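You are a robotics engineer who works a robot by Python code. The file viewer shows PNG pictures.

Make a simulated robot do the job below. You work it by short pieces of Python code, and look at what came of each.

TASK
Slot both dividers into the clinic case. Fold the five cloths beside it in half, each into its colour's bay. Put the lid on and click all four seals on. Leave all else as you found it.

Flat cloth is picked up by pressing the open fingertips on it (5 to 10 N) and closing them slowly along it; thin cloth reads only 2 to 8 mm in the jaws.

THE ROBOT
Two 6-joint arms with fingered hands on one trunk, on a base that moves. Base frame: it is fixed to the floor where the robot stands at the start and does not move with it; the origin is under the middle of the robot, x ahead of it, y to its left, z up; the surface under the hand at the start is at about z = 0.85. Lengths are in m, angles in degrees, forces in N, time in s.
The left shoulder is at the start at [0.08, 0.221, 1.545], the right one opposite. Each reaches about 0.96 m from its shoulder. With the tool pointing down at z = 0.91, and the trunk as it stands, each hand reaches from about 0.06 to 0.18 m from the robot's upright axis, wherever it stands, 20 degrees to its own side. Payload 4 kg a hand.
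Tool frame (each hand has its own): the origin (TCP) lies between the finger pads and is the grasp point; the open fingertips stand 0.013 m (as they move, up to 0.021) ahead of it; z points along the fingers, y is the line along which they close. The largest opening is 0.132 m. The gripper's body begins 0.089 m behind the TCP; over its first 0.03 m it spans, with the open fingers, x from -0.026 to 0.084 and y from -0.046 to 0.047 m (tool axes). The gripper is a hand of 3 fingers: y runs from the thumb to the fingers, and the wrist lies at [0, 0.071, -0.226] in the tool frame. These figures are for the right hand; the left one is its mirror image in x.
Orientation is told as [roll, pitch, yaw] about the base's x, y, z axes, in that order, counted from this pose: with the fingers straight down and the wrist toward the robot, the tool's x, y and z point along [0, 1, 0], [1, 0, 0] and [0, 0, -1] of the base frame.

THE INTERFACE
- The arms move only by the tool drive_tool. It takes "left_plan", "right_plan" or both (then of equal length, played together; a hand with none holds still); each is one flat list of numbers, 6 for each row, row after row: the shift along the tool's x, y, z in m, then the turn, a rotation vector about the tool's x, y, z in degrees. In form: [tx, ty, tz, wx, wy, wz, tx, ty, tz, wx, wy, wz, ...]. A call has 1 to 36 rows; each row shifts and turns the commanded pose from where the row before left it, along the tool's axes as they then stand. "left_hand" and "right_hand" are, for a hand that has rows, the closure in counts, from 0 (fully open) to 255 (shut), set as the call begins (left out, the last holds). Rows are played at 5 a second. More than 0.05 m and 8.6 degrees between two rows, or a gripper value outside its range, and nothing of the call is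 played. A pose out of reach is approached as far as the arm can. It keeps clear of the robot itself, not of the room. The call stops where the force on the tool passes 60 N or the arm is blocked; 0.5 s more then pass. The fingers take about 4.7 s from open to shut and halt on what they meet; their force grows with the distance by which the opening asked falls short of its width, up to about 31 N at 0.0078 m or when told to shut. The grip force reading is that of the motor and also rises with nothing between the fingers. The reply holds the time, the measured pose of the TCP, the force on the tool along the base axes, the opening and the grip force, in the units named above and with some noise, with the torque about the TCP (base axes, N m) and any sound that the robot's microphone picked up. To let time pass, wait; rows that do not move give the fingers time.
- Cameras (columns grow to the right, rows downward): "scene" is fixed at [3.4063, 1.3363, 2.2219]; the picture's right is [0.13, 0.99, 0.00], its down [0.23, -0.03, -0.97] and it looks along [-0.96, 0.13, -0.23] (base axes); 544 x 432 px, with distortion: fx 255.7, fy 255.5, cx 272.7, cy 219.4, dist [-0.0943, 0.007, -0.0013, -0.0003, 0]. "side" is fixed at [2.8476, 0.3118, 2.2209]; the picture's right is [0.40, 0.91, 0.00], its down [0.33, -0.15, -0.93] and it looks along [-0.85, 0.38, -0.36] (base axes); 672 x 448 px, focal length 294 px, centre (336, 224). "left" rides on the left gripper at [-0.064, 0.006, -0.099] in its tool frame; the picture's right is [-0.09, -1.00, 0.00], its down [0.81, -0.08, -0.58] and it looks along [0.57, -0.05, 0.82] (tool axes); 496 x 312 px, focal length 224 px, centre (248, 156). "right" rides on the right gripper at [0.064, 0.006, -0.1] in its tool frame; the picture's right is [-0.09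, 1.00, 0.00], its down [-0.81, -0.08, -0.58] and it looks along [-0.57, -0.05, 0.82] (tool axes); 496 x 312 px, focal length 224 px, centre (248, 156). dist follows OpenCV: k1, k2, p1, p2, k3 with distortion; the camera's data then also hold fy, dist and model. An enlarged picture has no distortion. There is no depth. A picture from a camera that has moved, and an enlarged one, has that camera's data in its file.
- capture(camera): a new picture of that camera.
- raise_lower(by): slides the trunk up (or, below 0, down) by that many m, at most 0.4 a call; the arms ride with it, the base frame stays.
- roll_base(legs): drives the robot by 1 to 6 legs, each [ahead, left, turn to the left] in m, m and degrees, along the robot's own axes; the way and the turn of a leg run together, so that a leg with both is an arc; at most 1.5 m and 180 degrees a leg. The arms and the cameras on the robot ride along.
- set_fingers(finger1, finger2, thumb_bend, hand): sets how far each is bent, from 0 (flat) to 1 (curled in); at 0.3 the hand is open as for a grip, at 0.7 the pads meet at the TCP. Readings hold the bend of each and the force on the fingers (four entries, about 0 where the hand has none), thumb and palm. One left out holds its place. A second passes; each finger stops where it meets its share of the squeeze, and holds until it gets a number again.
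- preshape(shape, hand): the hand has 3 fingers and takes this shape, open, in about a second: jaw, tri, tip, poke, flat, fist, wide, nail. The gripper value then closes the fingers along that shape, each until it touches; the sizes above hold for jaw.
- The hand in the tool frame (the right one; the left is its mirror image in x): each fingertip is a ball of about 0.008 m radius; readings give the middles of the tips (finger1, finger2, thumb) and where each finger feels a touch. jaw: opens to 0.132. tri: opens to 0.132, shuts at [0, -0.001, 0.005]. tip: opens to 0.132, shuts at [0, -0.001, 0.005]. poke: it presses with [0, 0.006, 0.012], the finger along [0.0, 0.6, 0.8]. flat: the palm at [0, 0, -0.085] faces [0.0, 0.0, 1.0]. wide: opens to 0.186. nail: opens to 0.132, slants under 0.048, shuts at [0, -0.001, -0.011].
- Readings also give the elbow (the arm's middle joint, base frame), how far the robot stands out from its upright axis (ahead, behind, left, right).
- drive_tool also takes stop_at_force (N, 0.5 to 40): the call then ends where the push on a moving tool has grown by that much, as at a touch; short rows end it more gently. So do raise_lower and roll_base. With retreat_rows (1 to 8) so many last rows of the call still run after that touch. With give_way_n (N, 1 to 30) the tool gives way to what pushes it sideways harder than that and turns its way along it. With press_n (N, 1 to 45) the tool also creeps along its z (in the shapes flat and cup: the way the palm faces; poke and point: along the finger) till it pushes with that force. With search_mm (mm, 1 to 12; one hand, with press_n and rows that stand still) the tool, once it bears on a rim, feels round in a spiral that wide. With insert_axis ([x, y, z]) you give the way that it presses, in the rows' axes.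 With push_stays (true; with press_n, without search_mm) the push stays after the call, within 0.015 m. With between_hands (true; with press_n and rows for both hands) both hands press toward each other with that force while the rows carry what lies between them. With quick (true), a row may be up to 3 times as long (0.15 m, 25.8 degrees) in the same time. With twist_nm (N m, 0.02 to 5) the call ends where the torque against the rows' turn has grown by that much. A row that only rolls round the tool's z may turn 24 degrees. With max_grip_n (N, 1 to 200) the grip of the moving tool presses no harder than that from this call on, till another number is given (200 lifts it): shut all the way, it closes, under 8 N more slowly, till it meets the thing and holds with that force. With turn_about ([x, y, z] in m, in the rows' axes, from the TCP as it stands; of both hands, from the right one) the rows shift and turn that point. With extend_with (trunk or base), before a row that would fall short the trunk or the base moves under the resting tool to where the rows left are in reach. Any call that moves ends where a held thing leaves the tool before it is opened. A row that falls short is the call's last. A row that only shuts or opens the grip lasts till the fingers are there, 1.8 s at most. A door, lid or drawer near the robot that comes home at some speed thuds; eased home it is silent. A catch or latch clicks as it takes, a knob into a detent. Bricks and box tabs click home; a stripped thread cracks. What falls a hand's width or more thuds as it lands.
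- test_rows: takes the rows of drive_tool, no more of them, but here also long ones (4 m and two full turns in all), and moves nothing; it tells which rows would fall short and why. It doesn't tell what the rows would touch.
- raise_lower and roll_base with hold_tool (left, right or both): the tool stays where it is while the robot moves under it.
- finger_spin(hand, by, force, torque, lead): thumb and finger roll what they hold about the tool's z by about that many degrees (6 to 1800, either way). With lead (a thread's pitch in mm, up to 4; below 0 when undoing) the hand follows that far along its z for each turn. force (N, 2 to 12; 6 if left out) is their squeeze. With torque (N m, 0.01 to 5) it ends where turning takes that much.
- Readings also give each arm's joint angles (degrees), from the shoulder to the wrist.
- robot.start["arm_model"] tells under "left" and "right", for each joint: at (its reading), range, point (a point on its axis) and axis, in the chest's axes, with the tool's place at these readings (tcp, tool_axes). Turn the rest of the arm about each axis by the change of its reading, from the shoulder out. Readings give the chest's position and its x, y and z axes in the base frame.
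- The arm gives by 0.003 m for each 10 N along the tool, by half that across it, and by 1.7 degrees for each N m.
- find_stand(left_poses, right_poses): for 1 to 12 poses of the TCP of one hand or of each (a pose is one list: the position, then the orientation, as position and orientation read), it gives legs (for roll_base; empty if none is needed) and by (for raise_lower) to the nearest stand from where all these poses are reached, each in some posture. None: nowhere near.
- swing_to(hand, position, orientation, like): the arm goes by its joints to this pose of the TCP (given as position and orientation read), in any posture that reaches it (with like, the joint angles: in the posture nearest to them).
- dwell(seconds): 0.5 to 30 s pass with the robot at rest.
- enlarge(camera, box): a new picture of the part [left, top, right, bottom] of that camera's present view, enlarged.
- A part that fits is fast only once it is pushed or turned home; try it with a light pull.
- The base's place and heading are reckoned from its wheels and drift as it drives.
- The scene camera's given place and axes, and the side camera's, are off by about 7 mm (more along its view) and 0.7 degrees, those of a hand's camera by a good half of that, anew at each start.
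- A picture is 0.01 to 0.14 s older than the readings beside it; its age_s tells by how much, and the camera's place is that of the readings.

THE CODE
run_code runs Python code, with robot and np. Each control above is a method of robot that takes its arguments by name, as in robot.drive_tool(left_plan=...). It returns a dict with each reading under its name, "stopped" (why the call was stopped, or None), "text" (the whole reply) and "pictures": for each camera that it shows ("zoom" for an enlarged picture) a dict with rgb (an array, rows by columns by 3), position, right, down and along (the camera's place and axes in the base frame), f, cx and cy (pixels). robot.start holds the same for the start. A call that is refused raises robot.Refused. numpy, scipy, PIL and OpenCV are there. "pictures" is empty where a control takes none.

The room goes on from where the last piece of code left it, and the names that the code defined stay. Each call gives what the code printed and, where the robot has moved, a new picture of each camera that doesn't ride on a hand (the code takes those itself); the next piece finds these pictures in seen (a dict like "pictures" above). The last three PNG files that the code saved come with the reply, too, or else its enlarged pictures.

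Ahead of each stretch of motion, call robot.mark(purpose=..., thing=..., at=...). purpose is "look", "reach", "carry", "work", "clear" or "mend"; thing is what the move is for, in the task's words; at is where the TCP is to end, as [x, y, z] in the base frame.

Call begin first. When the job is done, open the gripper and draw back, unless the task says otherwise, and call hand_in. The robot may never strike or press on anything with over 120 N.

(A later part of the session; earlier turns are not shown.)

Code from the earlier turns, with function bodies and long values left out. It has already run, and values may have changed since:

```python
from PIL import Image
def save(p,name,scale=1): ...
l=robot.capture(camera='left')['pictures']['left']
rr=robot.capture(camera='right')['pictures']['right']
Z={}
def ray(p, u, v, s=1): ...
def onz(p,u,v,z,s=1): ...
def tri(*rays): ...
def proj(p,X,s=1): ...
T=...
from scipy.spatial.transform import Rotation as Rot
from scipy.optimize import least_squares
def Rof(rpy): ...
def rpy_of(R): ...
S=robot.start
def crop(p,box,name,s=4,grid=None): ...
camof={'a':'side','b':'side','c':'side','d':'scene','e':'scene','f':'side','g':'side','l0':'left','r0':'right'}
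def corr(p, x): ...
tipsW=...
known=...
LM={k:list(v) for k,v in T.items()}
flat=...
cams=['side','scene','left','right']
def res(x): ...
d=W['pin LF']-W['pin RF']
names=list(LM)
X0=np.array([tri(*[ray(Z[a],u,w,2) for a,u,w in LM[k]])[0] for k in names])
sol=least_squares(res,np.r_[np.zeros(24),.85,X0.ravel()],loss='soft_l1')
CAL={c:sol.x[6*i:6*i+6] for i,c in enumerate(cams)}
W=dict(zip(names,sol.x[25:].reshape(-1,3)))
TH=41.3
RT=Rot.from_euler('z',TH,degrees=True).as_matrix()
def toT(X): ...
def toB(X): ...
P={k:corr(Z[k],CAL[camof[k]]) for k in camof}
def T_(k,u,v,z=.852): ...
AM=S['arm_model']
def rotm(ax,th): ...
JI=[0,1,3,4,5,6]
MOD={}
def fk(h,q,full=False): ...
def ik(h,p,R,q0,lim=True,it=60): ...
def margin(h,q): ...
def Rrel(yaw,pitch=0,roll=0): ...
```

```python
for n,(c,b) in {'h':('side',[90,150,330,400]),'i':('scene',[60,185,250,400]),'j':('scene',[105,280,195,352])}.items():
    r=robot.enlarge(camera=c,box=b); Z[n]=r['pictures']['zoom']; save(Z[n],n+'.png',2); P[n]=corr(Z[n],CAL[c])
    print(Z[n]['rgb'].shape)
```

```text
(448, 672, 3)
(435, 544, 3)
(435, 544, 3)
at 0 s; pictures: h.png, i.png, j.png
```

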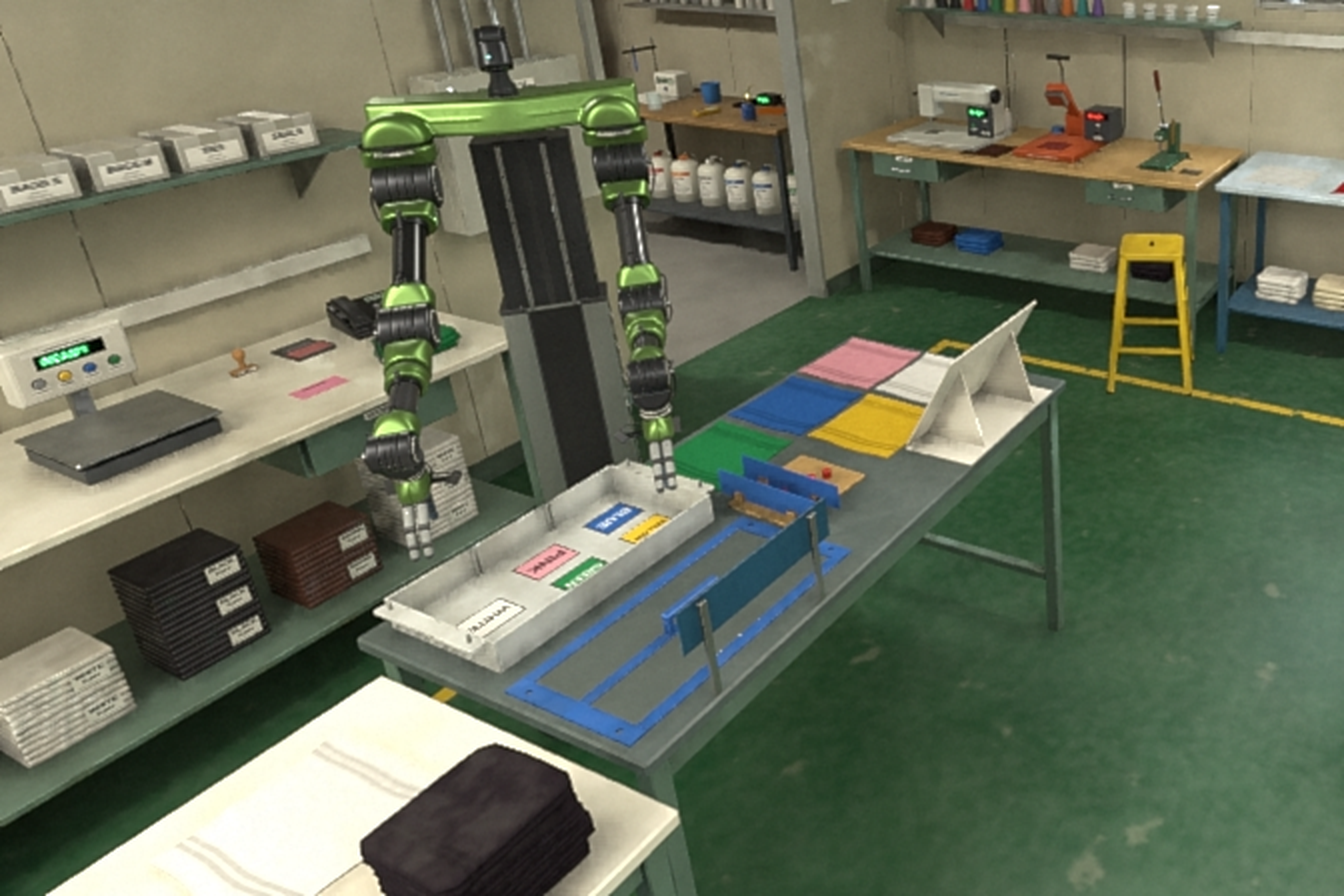

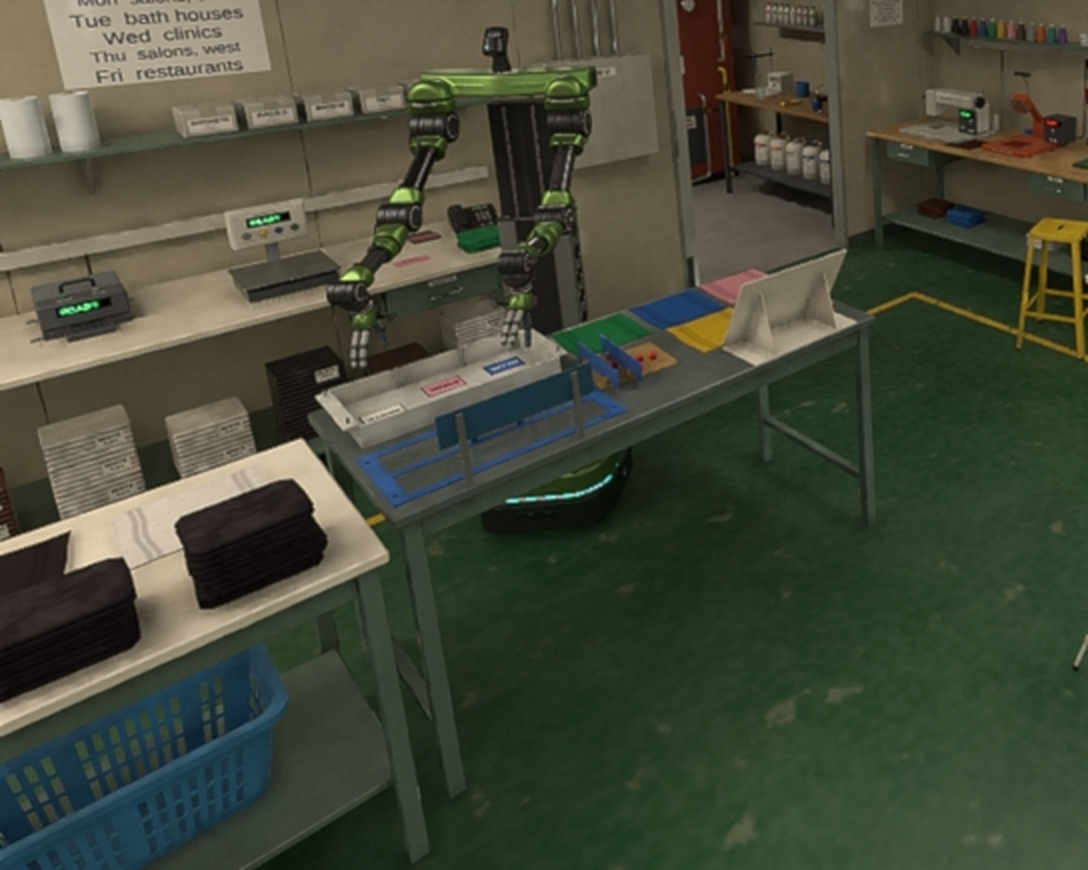

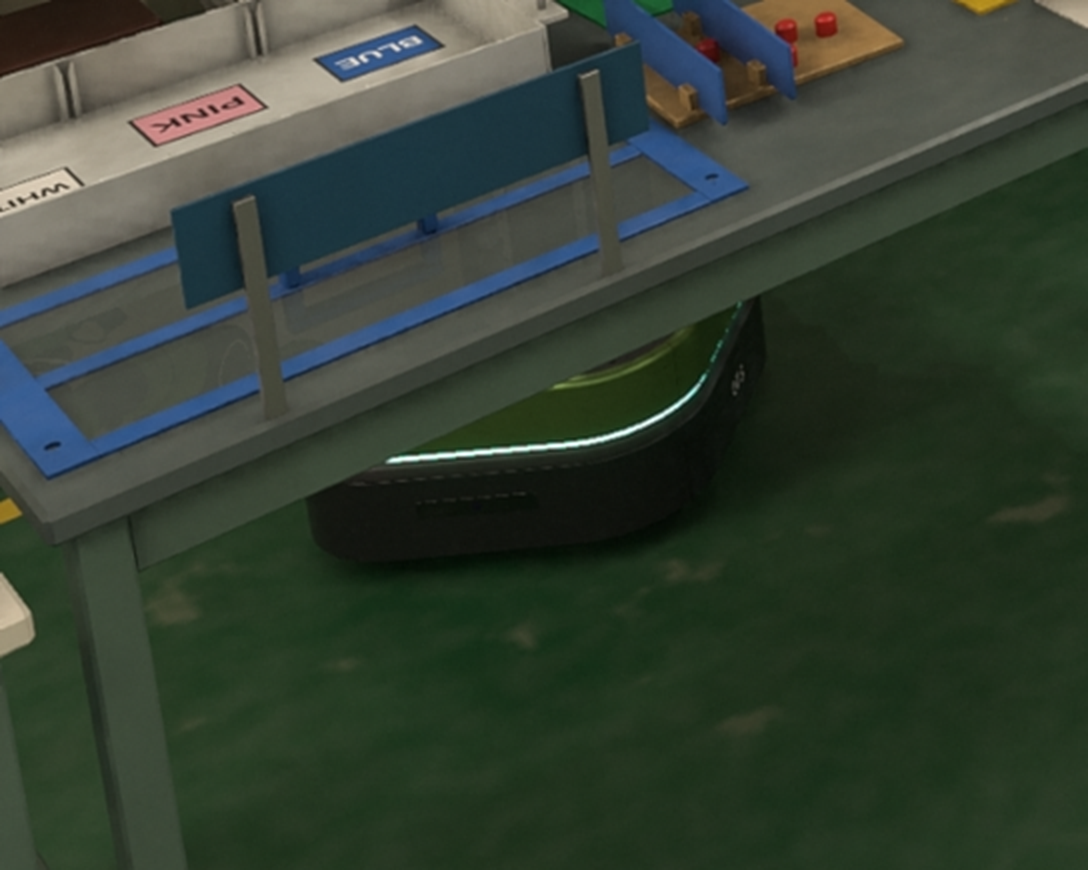

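```python
for n,(c,b) in {'k':('side',[140,205,230,285]),'m':('scene',[110,210,175,290])}.items():
    r=robot.enlarge(camera=c,box=b); Z[n]=r['pictures']['zoom']; save(Z[n],n+'.png',2); P[n]=corr(Z[n],CAL[c])
    print(Z[n]['rgb'].shape)
```

```text
(448, 672, 3)
(435, 544, 3)
at 0 s; pictures: k.png, m.png
```

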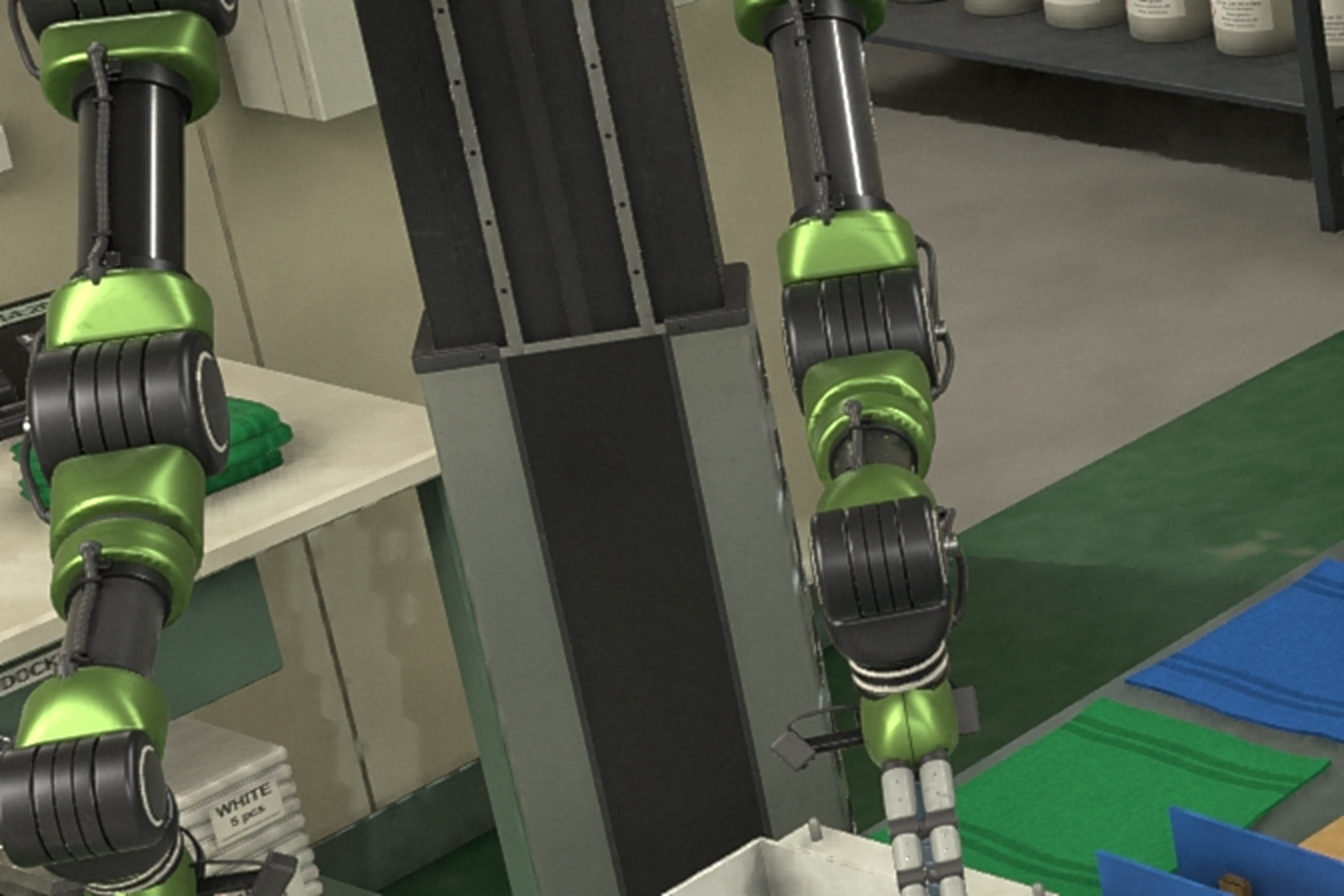

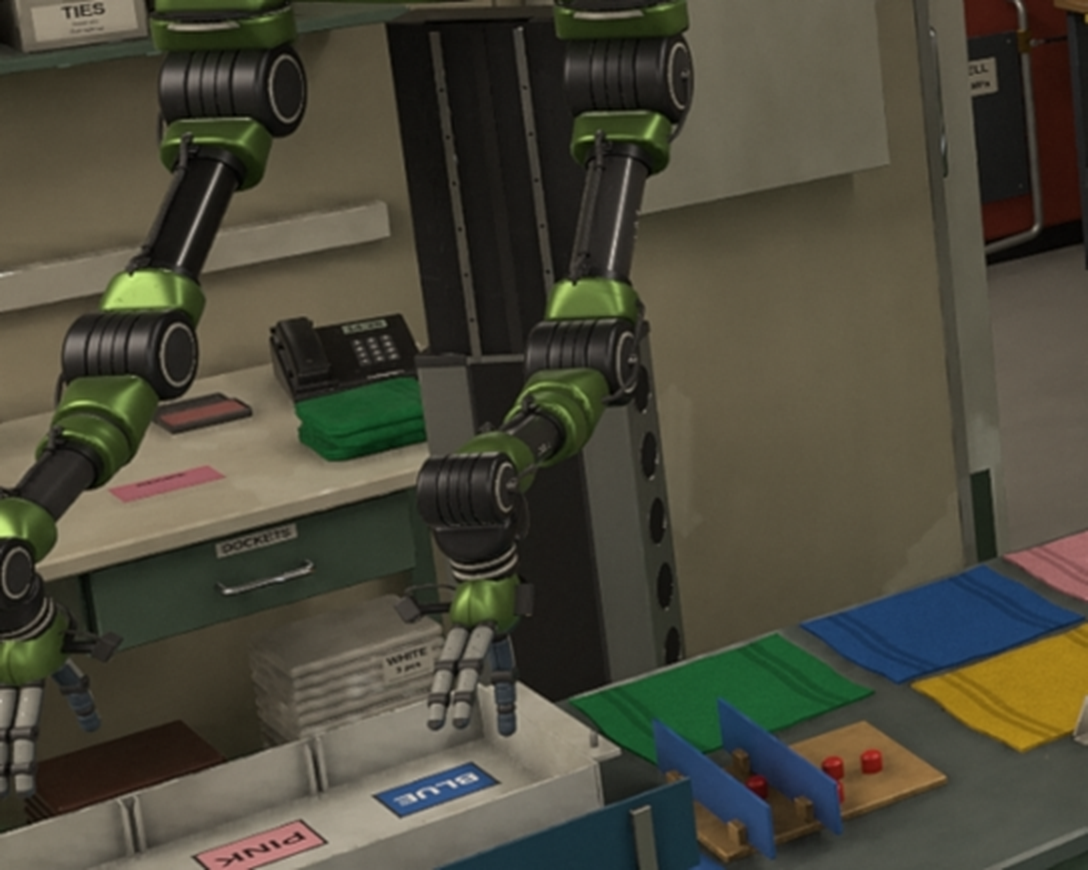

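```python
print('col corner',tri(ray(P['k'],413,358,2),ray(P['m'],416,357,2)))
print('col corner2',tri(ray(P['k'],498,350,2),ray(P['m'],467,356,2)))
print('legs',T_('i',768,461,0),T_('i',869,524,0),T_('i',457,795,0),T_('h',1056,628,0))
print('back bench',T_('h',507,338,.85),T_('h',0,560,.85), toT(tri(ray(P['h'],0+507,338,2),ray(P['k'],470,410,2))[0]))
print('other table',toT(tri(ray(P['h'],381,677,2),ray(P['i'],301,439,2))[0]))
def solve(h,p,R,q0=None,n=5):
    q=MOD[h]['at'].copy() if q0 is None else np.array(q0)
    p0,Ra=fk(h,q); rv=Rot.from_matrix(R@Ra.T).as_rotvec()
    for f in np.linspace(1/n,1,n):
        q,e=ik(h,p0*(1-f)+f*np.array(p),Rot.from_rotvec(rv*f).as_matrix()@Ra,q,lim=False)
    return q,e
for H in [1.5,1.42]:
  for yaw in [90,-90]:
    for pit in [0,-15]:
      print('chest',H,'yaw',yaw,'pitch',pit)
      for y in [0.2,0.1,0.0,-0.1,-0.22,-0.35,-0.5]:
        s=''
        for x in [0.2,0.25,0.3,0.4,0.5,0.6,0.65,0.7,0.75]:
            R=Rot.from_euler('y',pit,degrees=True).as_matrix()@Rrel(yaw)
            q,e=solve('right',[x,y,0.86-H],R)
            s+=('%5d'%margin('right',q) if e<1e-3 else '    x')
        print('%5.2f'%y,s)
```

```text
col corner (array([-0.0586, -0.1214,  1.1594]), [0.0007, 0.0007])
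col corner2 (array([-0.0562, -0.0602,  1.1573]), [0.0017, 0.0017])
legs [0.3978 0.6832 0.    ] [1.0464 0.6861 0.    ] [ 1.0651 -0.733   0.    ] [1.0458 0.6841 0.    ]
back bench [-0.6344  0.2789  0.85  ] [-0.6067 -0.926   0.85  ] [ 2.3437 -1.6419  2.221 ]
other table [ 0.485  -0.8171  0.8485]
chest 1.5 yaw 90 pitch 0
 0.20    -6   -3    0   12    x    x    x    x    x
 0.10   -11   -9   -6    1   16    x    x    x    x
 0.00   -11   -8   -5    1   10    x    x    x    x
-0.10    -5   -2    0    6   12   23    x    x    x
-0.22    13   14   15   17   20   27   26    x    x
-0.35    29   32   36   31   31   36   28    x    x
-0.50    30   40   46   45   44   36    x    x    x
chest 1.5 yaw 90 pitch -15
 0.20    -5   -2    0   11    x    x    x    x    x
 0.10   -10   -6   -3    4   15    x    x    x    x
 0.00    -9   -5   -1    6   14   26    x    x    x
-0.10    -3    1    6   13   19   27   33    x    x
-0.22    16   23   25   28   30   34   38   29    x
-0.35    22   28   33   43   43   45   48   30    x
-0.50    15   31   42   52   56   56   37    x    x
chest 1.5 yaw -90 pitch 0
 0.20    16   25   32   45   43    x    x    x    x
 0.10    25   34   41   49   48   25    x    x    x
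 0.00    33   37   41   40   39   44    x    x    x
-0.10    28   32   35   30   30   35   28    x    x
-0.22    13   15   15   17   20   27   -6    x    x
-0.35    -5   -2    0    5   12   23    x    x    x
-0.50   -12   -9   -6    0   11    x    x    x    x
chest 1.5 yaw -90 pitch -15
 0.20     5   16   25   42   56   13    x    x    x
 0.10    11   25   36   52   60   49   26    x    x
 0.00    24   34   37   47   51   53   46    x    x
-0.10    21   27   33   43   42   44   47   30    x
-0.22    16   23   26   28   30   34   38   29    x
-0.35    -3    1    5   12   19   27   33    x    x
-0.50   -10   -6   -3    4   14   14    x    x    x
chest 1.42 yaw 90 pitch 0
 0.20   -20  -17  -14   -5    x    x    x    x    x
 0.10   -24  -21  -18  -10    0    x    x    x    x
 0.00   -23  -20  -17   -9   -1   10    x    x    x
-0.10   -16  -13  -10   -4    1   10   17    x    x
-0.22     3    4    5    6   10   16   21   26    x
-0.35    15   18   23   21   21   25   29   -7    x
-0.50    24   28   32   34   33   37   39    x    x
chest 1.42 yaw 90 pitch -15
 0.20   -18  -15  -12   -3    9    x    x    x    x
 0.10   -22  -18  -14   -6    3   16    x    x    x
 0.00   -21  -16  -12   -3    4   13   20    x    x
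-0.10   -14   -8   -3    3    9   17   21   28    x
-0.22     7   13   16   18   20   24   27   32   30
-0.35    13   15   19   29   32   34   36   40   31
-0.50    15   25   28   38   45   46   49   41    x
chest 1.42 yaw -90 pitch 0
 0.20    12   20   26   37   46   25    x    x    x
 0.10    20   28   34   37   37   42   28    x    x
 0.00    19   23   28   29   28   32   36    x    x
-0.10    14   18   23   20   20   24   28   -8    x
-0.22     3    5    5    7   10   16   21   27    x
-0.35   -17  -14  -11   -5    1   10   17    x    x
-0.50   -24  -21  -18  -11   -1   15    x    x    x
chest 1.42 yaw -90 pitch -15
 0.20     7   15   23   37   48   50   27    x    x
 0.10    11   23   33   42   48   50   53   31    x
 0.00    18   20   23   33   40   41   44   48   10
-0.10    13   15   19   29   32   33   36   40   32
-0.22     7   14   16   18   20   24   27   32   30
-0.35   -15   -9   -4    2    9   16   21   28    x
-0.50   -22  -18  -14   -5    2   14   23    x    x
at 0 s; pictures: none, as the robot has not moved
```

```python
from scipy.interpolate import PchipInterpolator
from scipy.spatial.transform import Slerp
import cv2
st=dict(S)
def upd(r,quiet=False):
    global st
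    for k,v in r.items():
        if k not in('pictures',): st[k]=v
    if not quiet:
        print('t',r.get('t'),'stopped:',r.get('stopped'))
        for ln in r['text'].split('\n'):
            if not any(ln.startswith(p) for p in('left_','right_','t:','trunk travel','robot x','stands out','chest')): print('  |',ln)
    return r
# drift: true table coords = DR(reckoned table coords)
DR=dict(R=np.eye(3),t=np.zeros(3))
def B2T(X): return toT(X)@DR['R'].T+DR['t']
def T2B(X): return toB((np.asarray(X,float)-DR['t'])@DR['R'])
def RB2T(R): return DR['R']@RT.T@R
def RT2B(R): return RT@DR['R'].T@R
def poseB(h): return np.array(st[h+'_position']),Rof(st[h+'_orientation'])
def poseT(h): p,R=poseB(h); return B2T(p),RB2T(R)
def RY(yaw,rx=0,ry=0): return Rot.from_euler('xy',[rx,ry],degrees=True).as_matrix()@Rof([0,0,yaw])
def show(*hs):
    for h in hs or('left','right'):
        p,R=poseT(h); print(h,p,rpy_of(R).round(1),'F',(np.array(st[h+'_force'])@RT).round(1),'M',(np.array(st[h+'_torque'])@RT).round(2),'w',st[h+'_width'],'g',st[h+'_grasp_force'],'ff',st[h+'_finger forces'],'q',st[h+'_joint angles'])
def baseT():
    x,y,hd=st['robot x, y, heading']; p=B2T([x,y,0]); return np.array([p[0],p[1],hd-TH+np.degrees(np.arctan2(DR['R'][1,0],DR['R'][0,0]))])
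def seglen(a,b,v,w): return max(np.linalg.norm(a[0]-b[0])/v,np.degrees(Rot.from_matrix(a[1].T@b[1]).magnitude())/w,1e-3)
def ease(n,ramp=3):
    v=np.array([min(1,(i+.7)/ramp,(n-i-.3)/ramp) for i in range(n)]); return np.cumsum(v)/v.sum()
def paths(W_,v=.04,w=7.5,n=None,ramp=3,start=None):
    # W_: {hand:[(posT,RT),...]} same number of waypoints; returns poses per row
    Wp={h:[(start or {}).get(h) or poseT(h)]+[(np.array(p,float),R) for p,R in W_[h]] for h in W_}
    m=len(next(iter(Wp.values())))
    s=np.r_[0,np.cumsum([max(seglen(Wp[h][i],Wp[h][i+1],v,w) for h in Wp) for i in range(m-1)])]
    N=n or max(1,int(np.ceil(s[-1])))
    while True:
        u=np.minimum(ease(N,ramp)*s[-1],s[-1]); out={}; ok=True
        for h in Wp:
            pp=PchipInterpolator(s,np.array([x[0] for x in Wp[h]]))(u); rr_=Slerp(s,Rot.from_matrix([x[1] for x in Wp[h]]))(u).as_matrix()
            out[h]=[Wp[h][0]]+list(zip(pp,rr_))
            if max(seglen(out[h][i],out[h][i+1],min(.0495,v*1.2),min(8.5,w*1.13)) for i in range(N))>1: ok=False
        if ok: return out
        N+=1
def rows(ps):
    o=[]
    for (p0,Ra),(p1,Rb) in zip(ps[:-1],ps[1:]): o+=list(Ra.T@(p1-p0))+list(np.degrees(Rot.from_matrix(Ra.T@Rb).as_rotvec()))
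    return [float(x) for x in o]
def chest(): 
    C=np.array(st['chest axes']).T; return np.array(st['chest position']),Rot.from_matrix(C).as_matrix()
def check(pp):
    c,C=chest()
    for h in pp:
        q=np.array(st[h+'_joint angles'])[JI]; ms=[]; es=[]; dq=0
        for p,R in pp[h][1:]:
            q2,e=ik(h,C.T@(T2B(p)-c),C.T@RT2B(R),q,lim=False); dq=max(dq,np.abs(q2-q).max()); q=q2; ms.append(margin(h,q)); es.append(e)
        print(h,len(ms),'rows; min margin %.1f at %d'%(min(ms),np.argmin(ms)),'max err %.4f'%max(es),'max dq %.0f'%dq,'end q',q.round(0))
def test(pp):
    check(pp); r=robot.test_rows(**{h+'_plan':rows(pp[h]) for h in pp}); print(r['text'][:600])
def play(pp,hold=0,**kw):
    a={h+'_plan':rows(pp[h])+[0.]*6*hold for h in pp}
    r=upd(robot.drive_tool(**a,**kw)); show(*pp); return r
def go(W_,v=.04,w=7.5,n=None,ramp=3,hold=0,**kw): return play(paths(W_,v,w,n,ramp),hold,**kw)
def mark(purpose,thing,at): robot.mark(purpose=purpose,thing=thing,at=[float(x) for x in T2B(at)])
def leg_to(a,b,hd,frm=None):
    c=baseT() if frm is None else frm; th=np.radians(hd-c[2]); d=np.array([a-c[0],b-c[1]])
    ang=np.radians(c[2])+th/2; k=1 if abs(th)<1e-6 else (th/2)/np.sin(th/2)
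    return [float(k*(np.cos(ang)*d[0]+np.sin(ang)*d[1])),float(k*(-np.sin(ang)*d[0]+np.cos(ang)*d[1])),float(hd-c[2])]
def rel(p,yaw,rx=0,ry=0,base=None):
    c=baseT() if base is None else base; Rz=Rot.from_euler('z',c[2],degrees=True).as_matrix()
    return Rz@np.array(p,float)+[c[0],c[1],0],Rz@RY(yaw,rx,ry)
print(baseT()); show()
pp=paths({'left':[rel([0.57,0.18,1.04],87.2)],'right':[rel([0.30,-0.50,1.05],115)]})
test(pp); print(leg_to(.2,-.3,0))
```

```text
[  0.001    0.0025 -41.5   ]
left [ 0.6922 -0.315   1.0141] [ -0.1 -28.4 -41.3] F [0. 0. 0.] M [0. 0. 0.] w 0.132 g 0.1 ff [0.0, 0.0, 0.0, 0.0, 0.1, 0.0] q [0.0, 36.7, 0.0, 56.6, 0.0, -104.6, 0.0]
right [ 0.3232 -0.5909  0.9665] [  0.1   0.2 -41.2] F [0. 0. 0.] M [0. 0. 0.] w 0.132 g 0.1 ff [0.0, 0.0, 0.0, 0.0, 0.0, 0.1] q [0.9, 46.2, 0.0, 30.0, -0.6, -116.2, -1.1]
left 17 rows; min margin 0.6 at 8 max err 0.0002 max dq 7 end q [   4.   19.   88.   42. -107.   96.]
right 17 rows; min margin -12.4 at 3 max err 0.0002 max dq 13 end q [  49.  -12.  126.  -11.  -75. -164.]
right hand would fall short: row 1, 2, 3, 4, 5, 6, 7, 8, 9, 10, 11, 12, 13, 14, 15, 16, 17 (row 1: joint 5 at its end (1 is at the shoulder); short by 0.006 m and 1.0 degrees; another posture of the arm reaches the last pose; with extend_with the robot looks for a place from which the rows are in reach)
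left fingertips at the last pose, as now bent (base frame): [[0.584, 0.254, 1.036], [0.56, 0.255, 1.036], [0.564, 0.106, 1.037]]
right fingertips at the last pose, as now bent (base frame): [[0.253, -0.436, 1.046], [0.274, -0.426, 1.046], [0.326, -0.566, 1.048]]
[0.2997899299638995, -0.21705283588992724, 41.5]
at 0 s; pictures: scene, side
```

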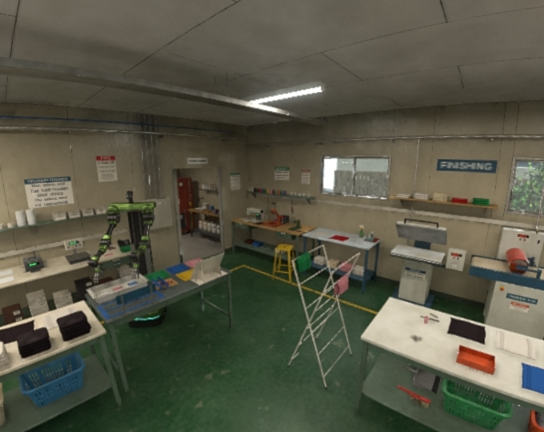

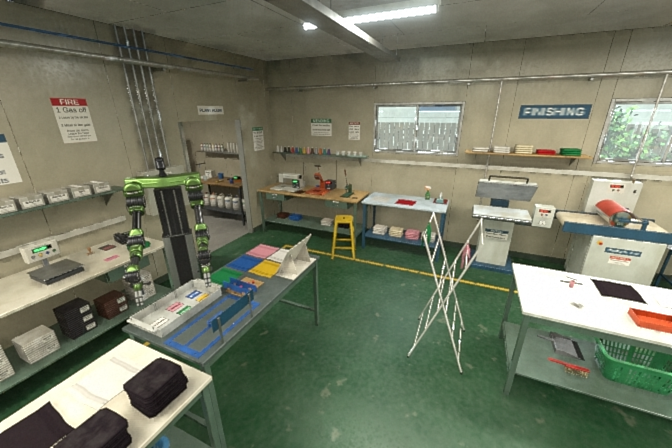

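```python
def qnow(h): return np.array(st[h+'_joint angles'])[JI]
def ikT(h,p,R,q0=None):
    c,C=chest(); return solve(h,C.T@(T2B(p)-c),C.T@RT2B(R),qnow(h) if q0 is None else q0)
def fkT(h,q):
    c,C=chest(); p,R=fk(h,q); return B2T(c+C@p),RB2T(C@R)
def jway(h,p,R,fs=(.25,.5,.75),q0=None):
    q0=qnow(h) if q0 is None else q0; q1,e=ikT(h,p,R,q0)
    return [fkT(h,q0+(q1-q0)*f) for f in fs]+[(np.array(p,float),R)]
wl=jway('left',*rel([0.57,0.18,1.04],87.2)); wr=jway('right',*rel([0.35,-0.48,1.04],105,0,-10))
for w_ in wl+wr: print(w_[0],rpy_of(w_[1]).round())
pp=paths({'left':wl,'right':wr}); test(pp)
print(fkT('left',qnow('left'))[0]-poseT('left')[0],fkT('right',qnow('right'))[0]-poseT('right')[0])
```

```text
[ 0.6788 -0.2972  1.0195] [ -7. -28. -14.]
[ 0.6507 -0.2771  1.0214] [-11. -21.   9.]
[ 0.6058 -0.2574  1.0265] [ -8. -10.  29.]
[ 0.5472 -0.2404  1.04  ] [ 0.  0. 46.]
[ 0.2831 -0.6397  0.943 ] [  9. -21. -21.]
[ 0.1977 -0.6523  0.9516] [ -3. -32.  11.]
[ 0.0793 -0.6312  0.98  ] [-16. -21.  43.]
[-0.0549 -0.5889  1.04  ] [-10.   3.  63.]
left 18 rows; min margin 7.8 at 14 max err 0.0001 max dq 7 end q [   4.   19.   88.   42. -107.   96.]
right 18 rows; min margin 2.0 at 0 max err 0.0001 max dq 10 end q [  42.  -13.  124.  -16.  -71. -143.]
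every row is in reach
left fingertips at the last pose, as now bent (base frame): [[0.584, 0.254, 1.036], [0.56, 0.255, 1.036], [0.564, 0.106, 1.037]]
right fingertips at the last pose, as now bent (base frame): [[0.316, -0.41, 1.031], [0.338, -0.404, 1.035], [0.364, -0.551, 1.041]]
[-0.0021  0.0029  0.0031] [-0.0025  0.0027  0.0026]
at 0 s; pictures: scene, side
```

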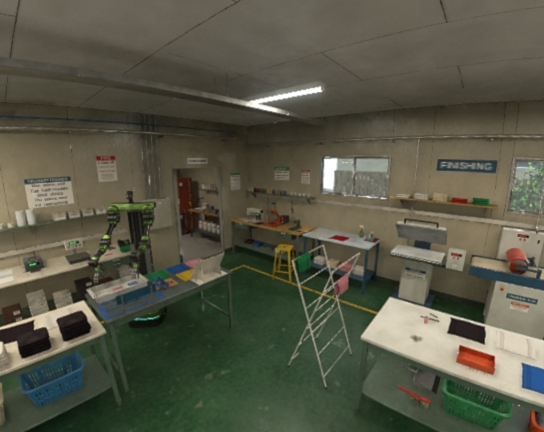

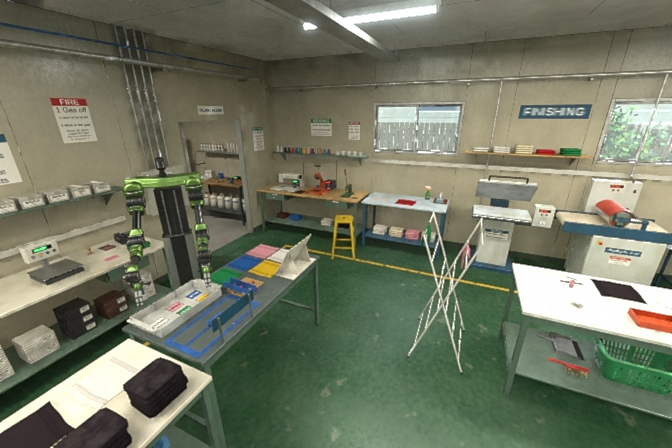

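```python
mark('reach','first divider',[0.768,-0.122,1.04])
play(pp,left_hand=150)
print(st['left_fingertips'],st['left_bend'])
r=upd(robot.roll_base(legs=[leg_to(.2,-.3,0)])); print(baseT()); show(); print(st['chest position'],st['stands out'])
PICS={}
def cam(c,name,s=2,box=None,savefile=True):
    r=robot.enlarge(camera=c,box=box) if box is not None else robot.capture(camera=c)
    p=dict(r['pictures']['zoom' if box is not None else c]); p['cam']=c; p['DR']={k:v.copy() for k,v in DR.items()}
    if c in('left','right'): p['pose']=poseB(c)
    PICS[name]=p
    if savefile: save(p,name+'.png',s)
    return p
cam('left','l1'); cam('right','r1')
```

```text
t 5.0 stopped: None
  | left joints allow a turn about the tool's z of: [10.0, -80.0]
  | right joints allow a turn about the tool's z of: [70.0, -20.0]
left [ 0.5459 -0.2394  1.0403] [-0.1 -0.2 45.7] F [ 2.4 -0.2  1.3] M [ 0.03  0.37 -0.07] w 0.054 g 0.0 ff [0.1, 0.0, 0.0, 0.0, 0.1, 0.1] q [3.5, 18.0, 0.0, 89.5, 41.8, -107.3, 96.4]
right [-0.0571 -0.5873  1.0411] [-9.6  2.5 63.2] F [ 0.7 -0.6 -0.4] M [ 0.06  0.08 -0.05] w 0.132 g 0.1 ff [0.0, 0.0, 0.0, 0.1, 0.0, 0.1] q [42.7, -13.9, 0.0, 125.1, -15.8, -70.6, -144.1]
[[-0.0116, 0.0356, 0.0057], [0.0118, 0.035, 0.0047], [0.0001, -0.0362, 0.004]] [0.54, 0.54, 0.54]
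t 7.8 stopped: None
[ 0.2042 -0.2984  1.5   ]
left [ 0.7706 -0.1039  1.04  ] [-0.1 -0.2 88.4] F [0.9 1.  1.6] M [-0.16  0.12 -0.03] w 0.054 g 0.1 ff [0.0, 0.0, 0.0, 0.0, 0.1, 0.0] q [3.5, 18.1, 0.0, 89.4, 41.8, -107.3, 96.4]
right [ 0.5631 -0.7687  1.0403] [ -9.6   2.5 105.9] F [-0.3 -0.2 -0.1] M [ 0.02 -0.05  0.  ] w 0.132 g 0.0 ff [0.0, 0.1, 0.1, 0.0, 0.0, 0.0] q [42.6, -13.8, 0.0, 125.1, -15.9, -70.7, -144.1]
[0.3551, -0.0858, 1.5452] [0.66, 0.29, 0.31, 0.57]
at 8 s; pictures: scene, side, l1.png, r1.png
```

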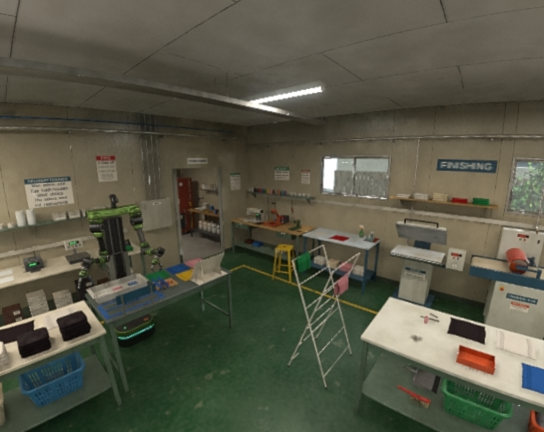

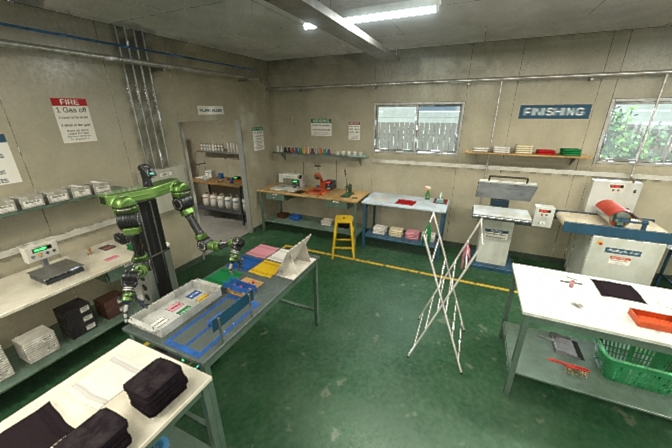

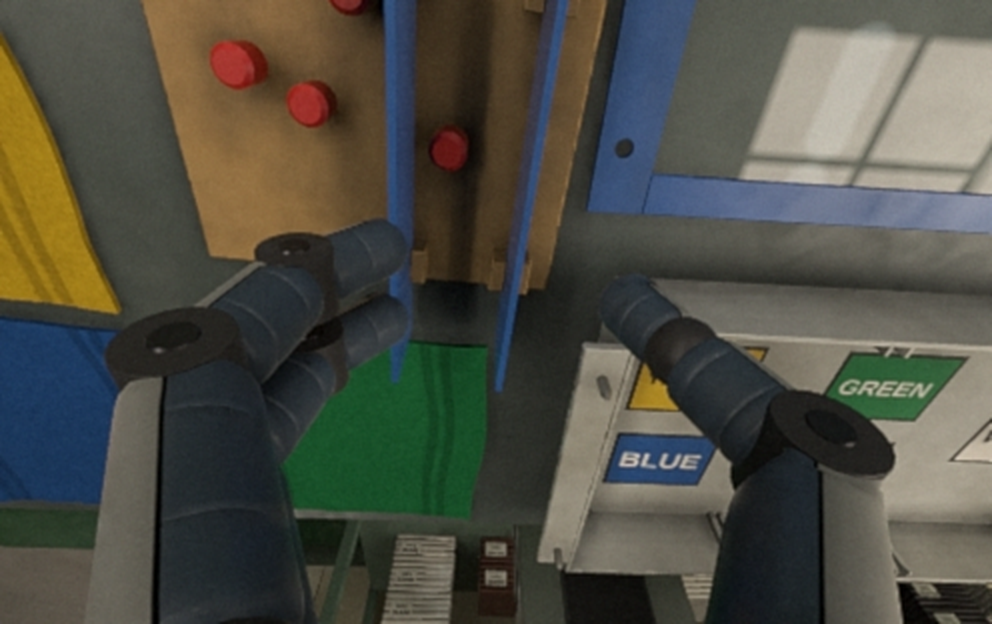

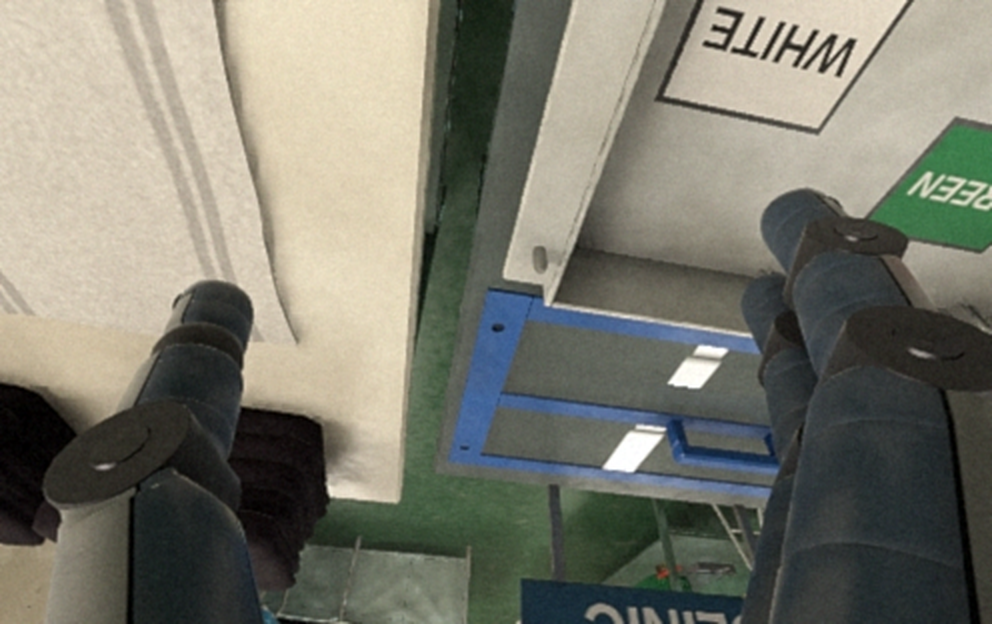

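```python
def mosaic(c,name,k=4,box=None):
    # sharp k-times picture of a hand camera's view, from enlarged tiles
    base=dict(robot.capture(camera=c)['pictures'][c]); H,Wd=base['rgb'].shape[:2]
    x0,y0,x1,y1=box or (0,0,Wd,H)
    out=np.zeros(((y1-y0)*k,(x1-x0)*k,3),np.uint8); tw,th=Wd//k,H//k
    q=dict(base); q['f']=base['f']*k; q['cx']=(base['cx']-x0)*k; q['cy']=(base['cy']-y0)*k
    for ya in range(y0,y1,th):
        for xa in range(x0,x1,tw):
            xa2=min(xa,Wd-tw); ya2=min(ya,H-th)
            z=robot.enlarge(camera=c,box=[xa2,ya2,xa2+tw,ya2+th])['pictures']['zoom']
            sc=q['f']/z['f']; M=np.array([[sc,0,q['cx']-sc*z['cx']],[0,sc,q['cy']-sc*z['cy']]])
            wimg=cv2.warpAffine(z['rgb'],M,(out.shape[1],out.shape[0]),flags=cv2.INTER_LINEAR,borderMode=cv2.BORDER_REPLICATE)
            ys=slice(max(0,(ya2-y0)*k),(ya2-y0+th)*k); xs=slice(max(0,(xa2-x0)*k),(xa2-x0+tw)*k)
            out[ys,xs]=wimg[ys,xs]
    q['rgb']=out; q['cam']=c; q['DR']={k_:v.copy() for k_,v in DR.items()}
    if c in('left','right'): q['pose']=poseB(c)
    PICS[name]=q; return q
import time; t0=time.time()
z=robot.enlarge(camera='left',box=[124,78,248,156])['pictures']['zoom']; print({k:v for k,v in z.items() if k!='rgb'},z['rgb'].shape)
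q=mosaic('left','L1'); print(time.time()-t0)
q2=mosaic('right','R1')
Image.fromarray(q['rgb'][0:850,300:1500]).save('a.png'); Image.fromarray(q['rgb'][500:1248,1000:1984]).save('b.png')
```

```text
{'position': array([0.6934, 0.4759, 1.1397]), 'right': array([ 0.7073, -0.7069, -0.0055]), 'down': array([-0.5769, -0.5818,  0.5734]), 'along': array([-0.4085, -0.4024, -0.8193]), 'f': 895.3, 'cx': 496.0, 'cy': 312.0, 'age_s': 0.071} (312, 496, 3)
5.840003252029419
at 8 s; pictures: a.png, b.png
```

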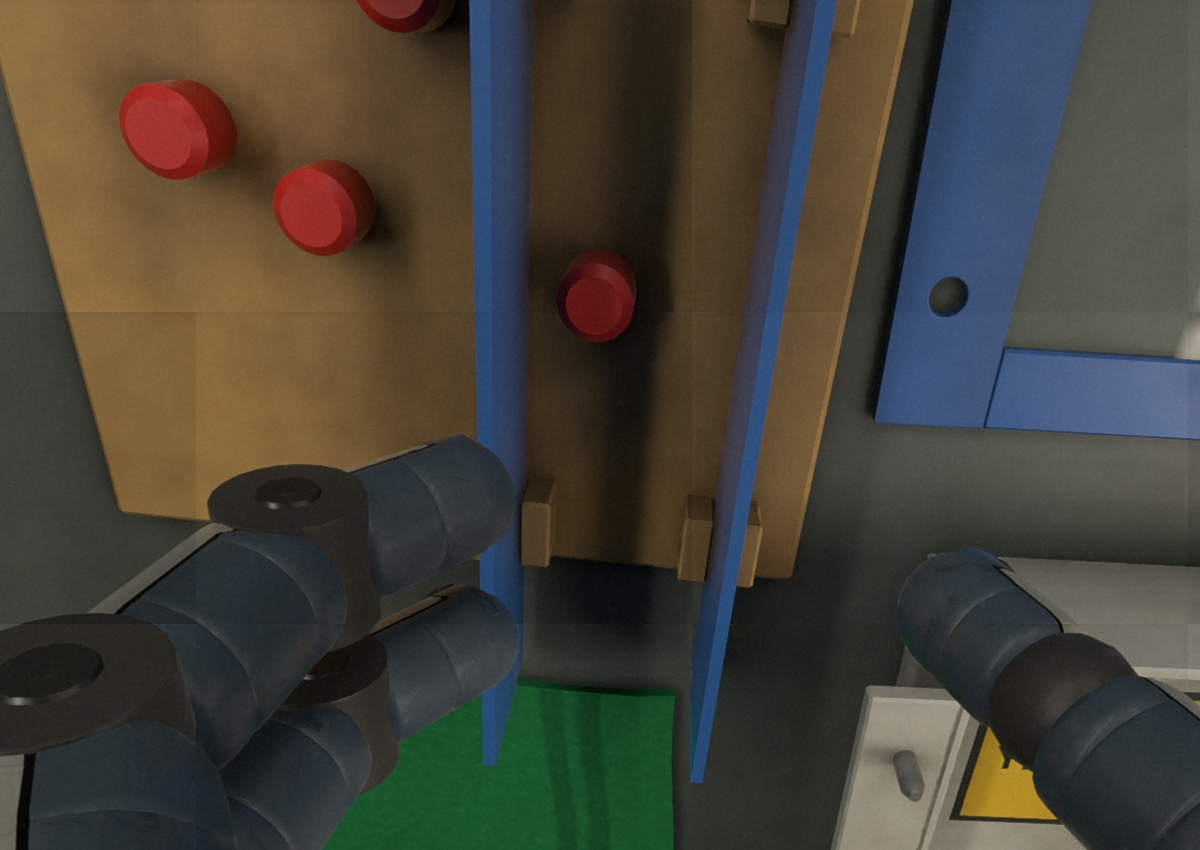

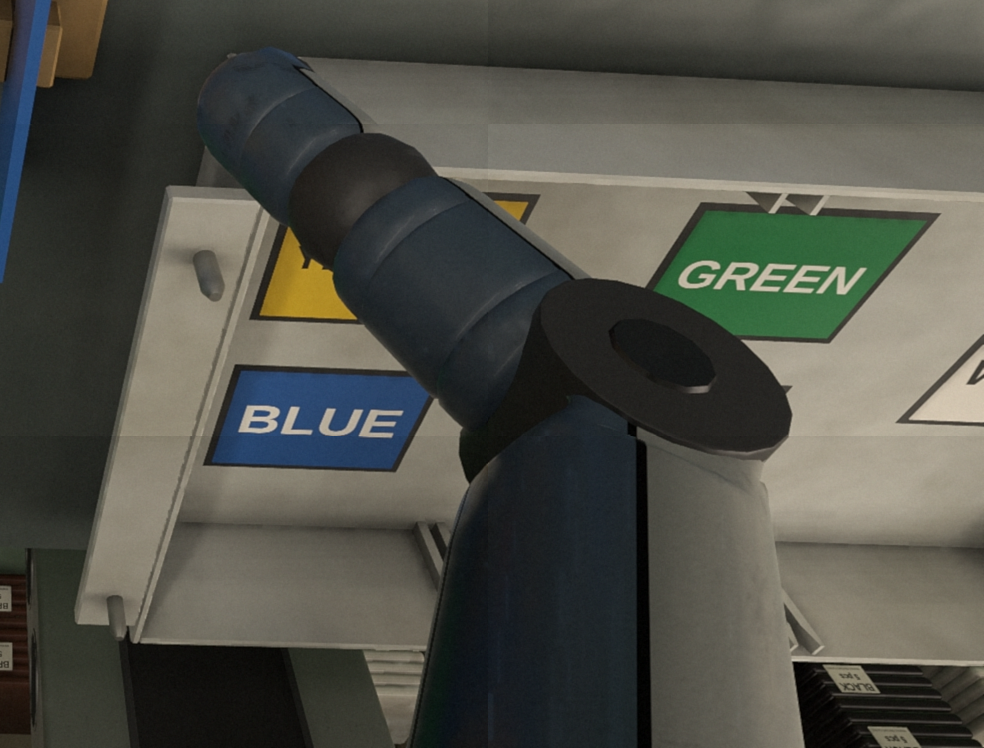

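```python
Image.fromarray(PICS['R1']['rgb'][300:1050,850:1984]).save('a.png')
cam('side','S1',2,[138,292,186,324]); cam('scene','C1',2,[100,272,140,304])
```

```text
at 8 s; pictures: a.png, S1.png, C1.png
```

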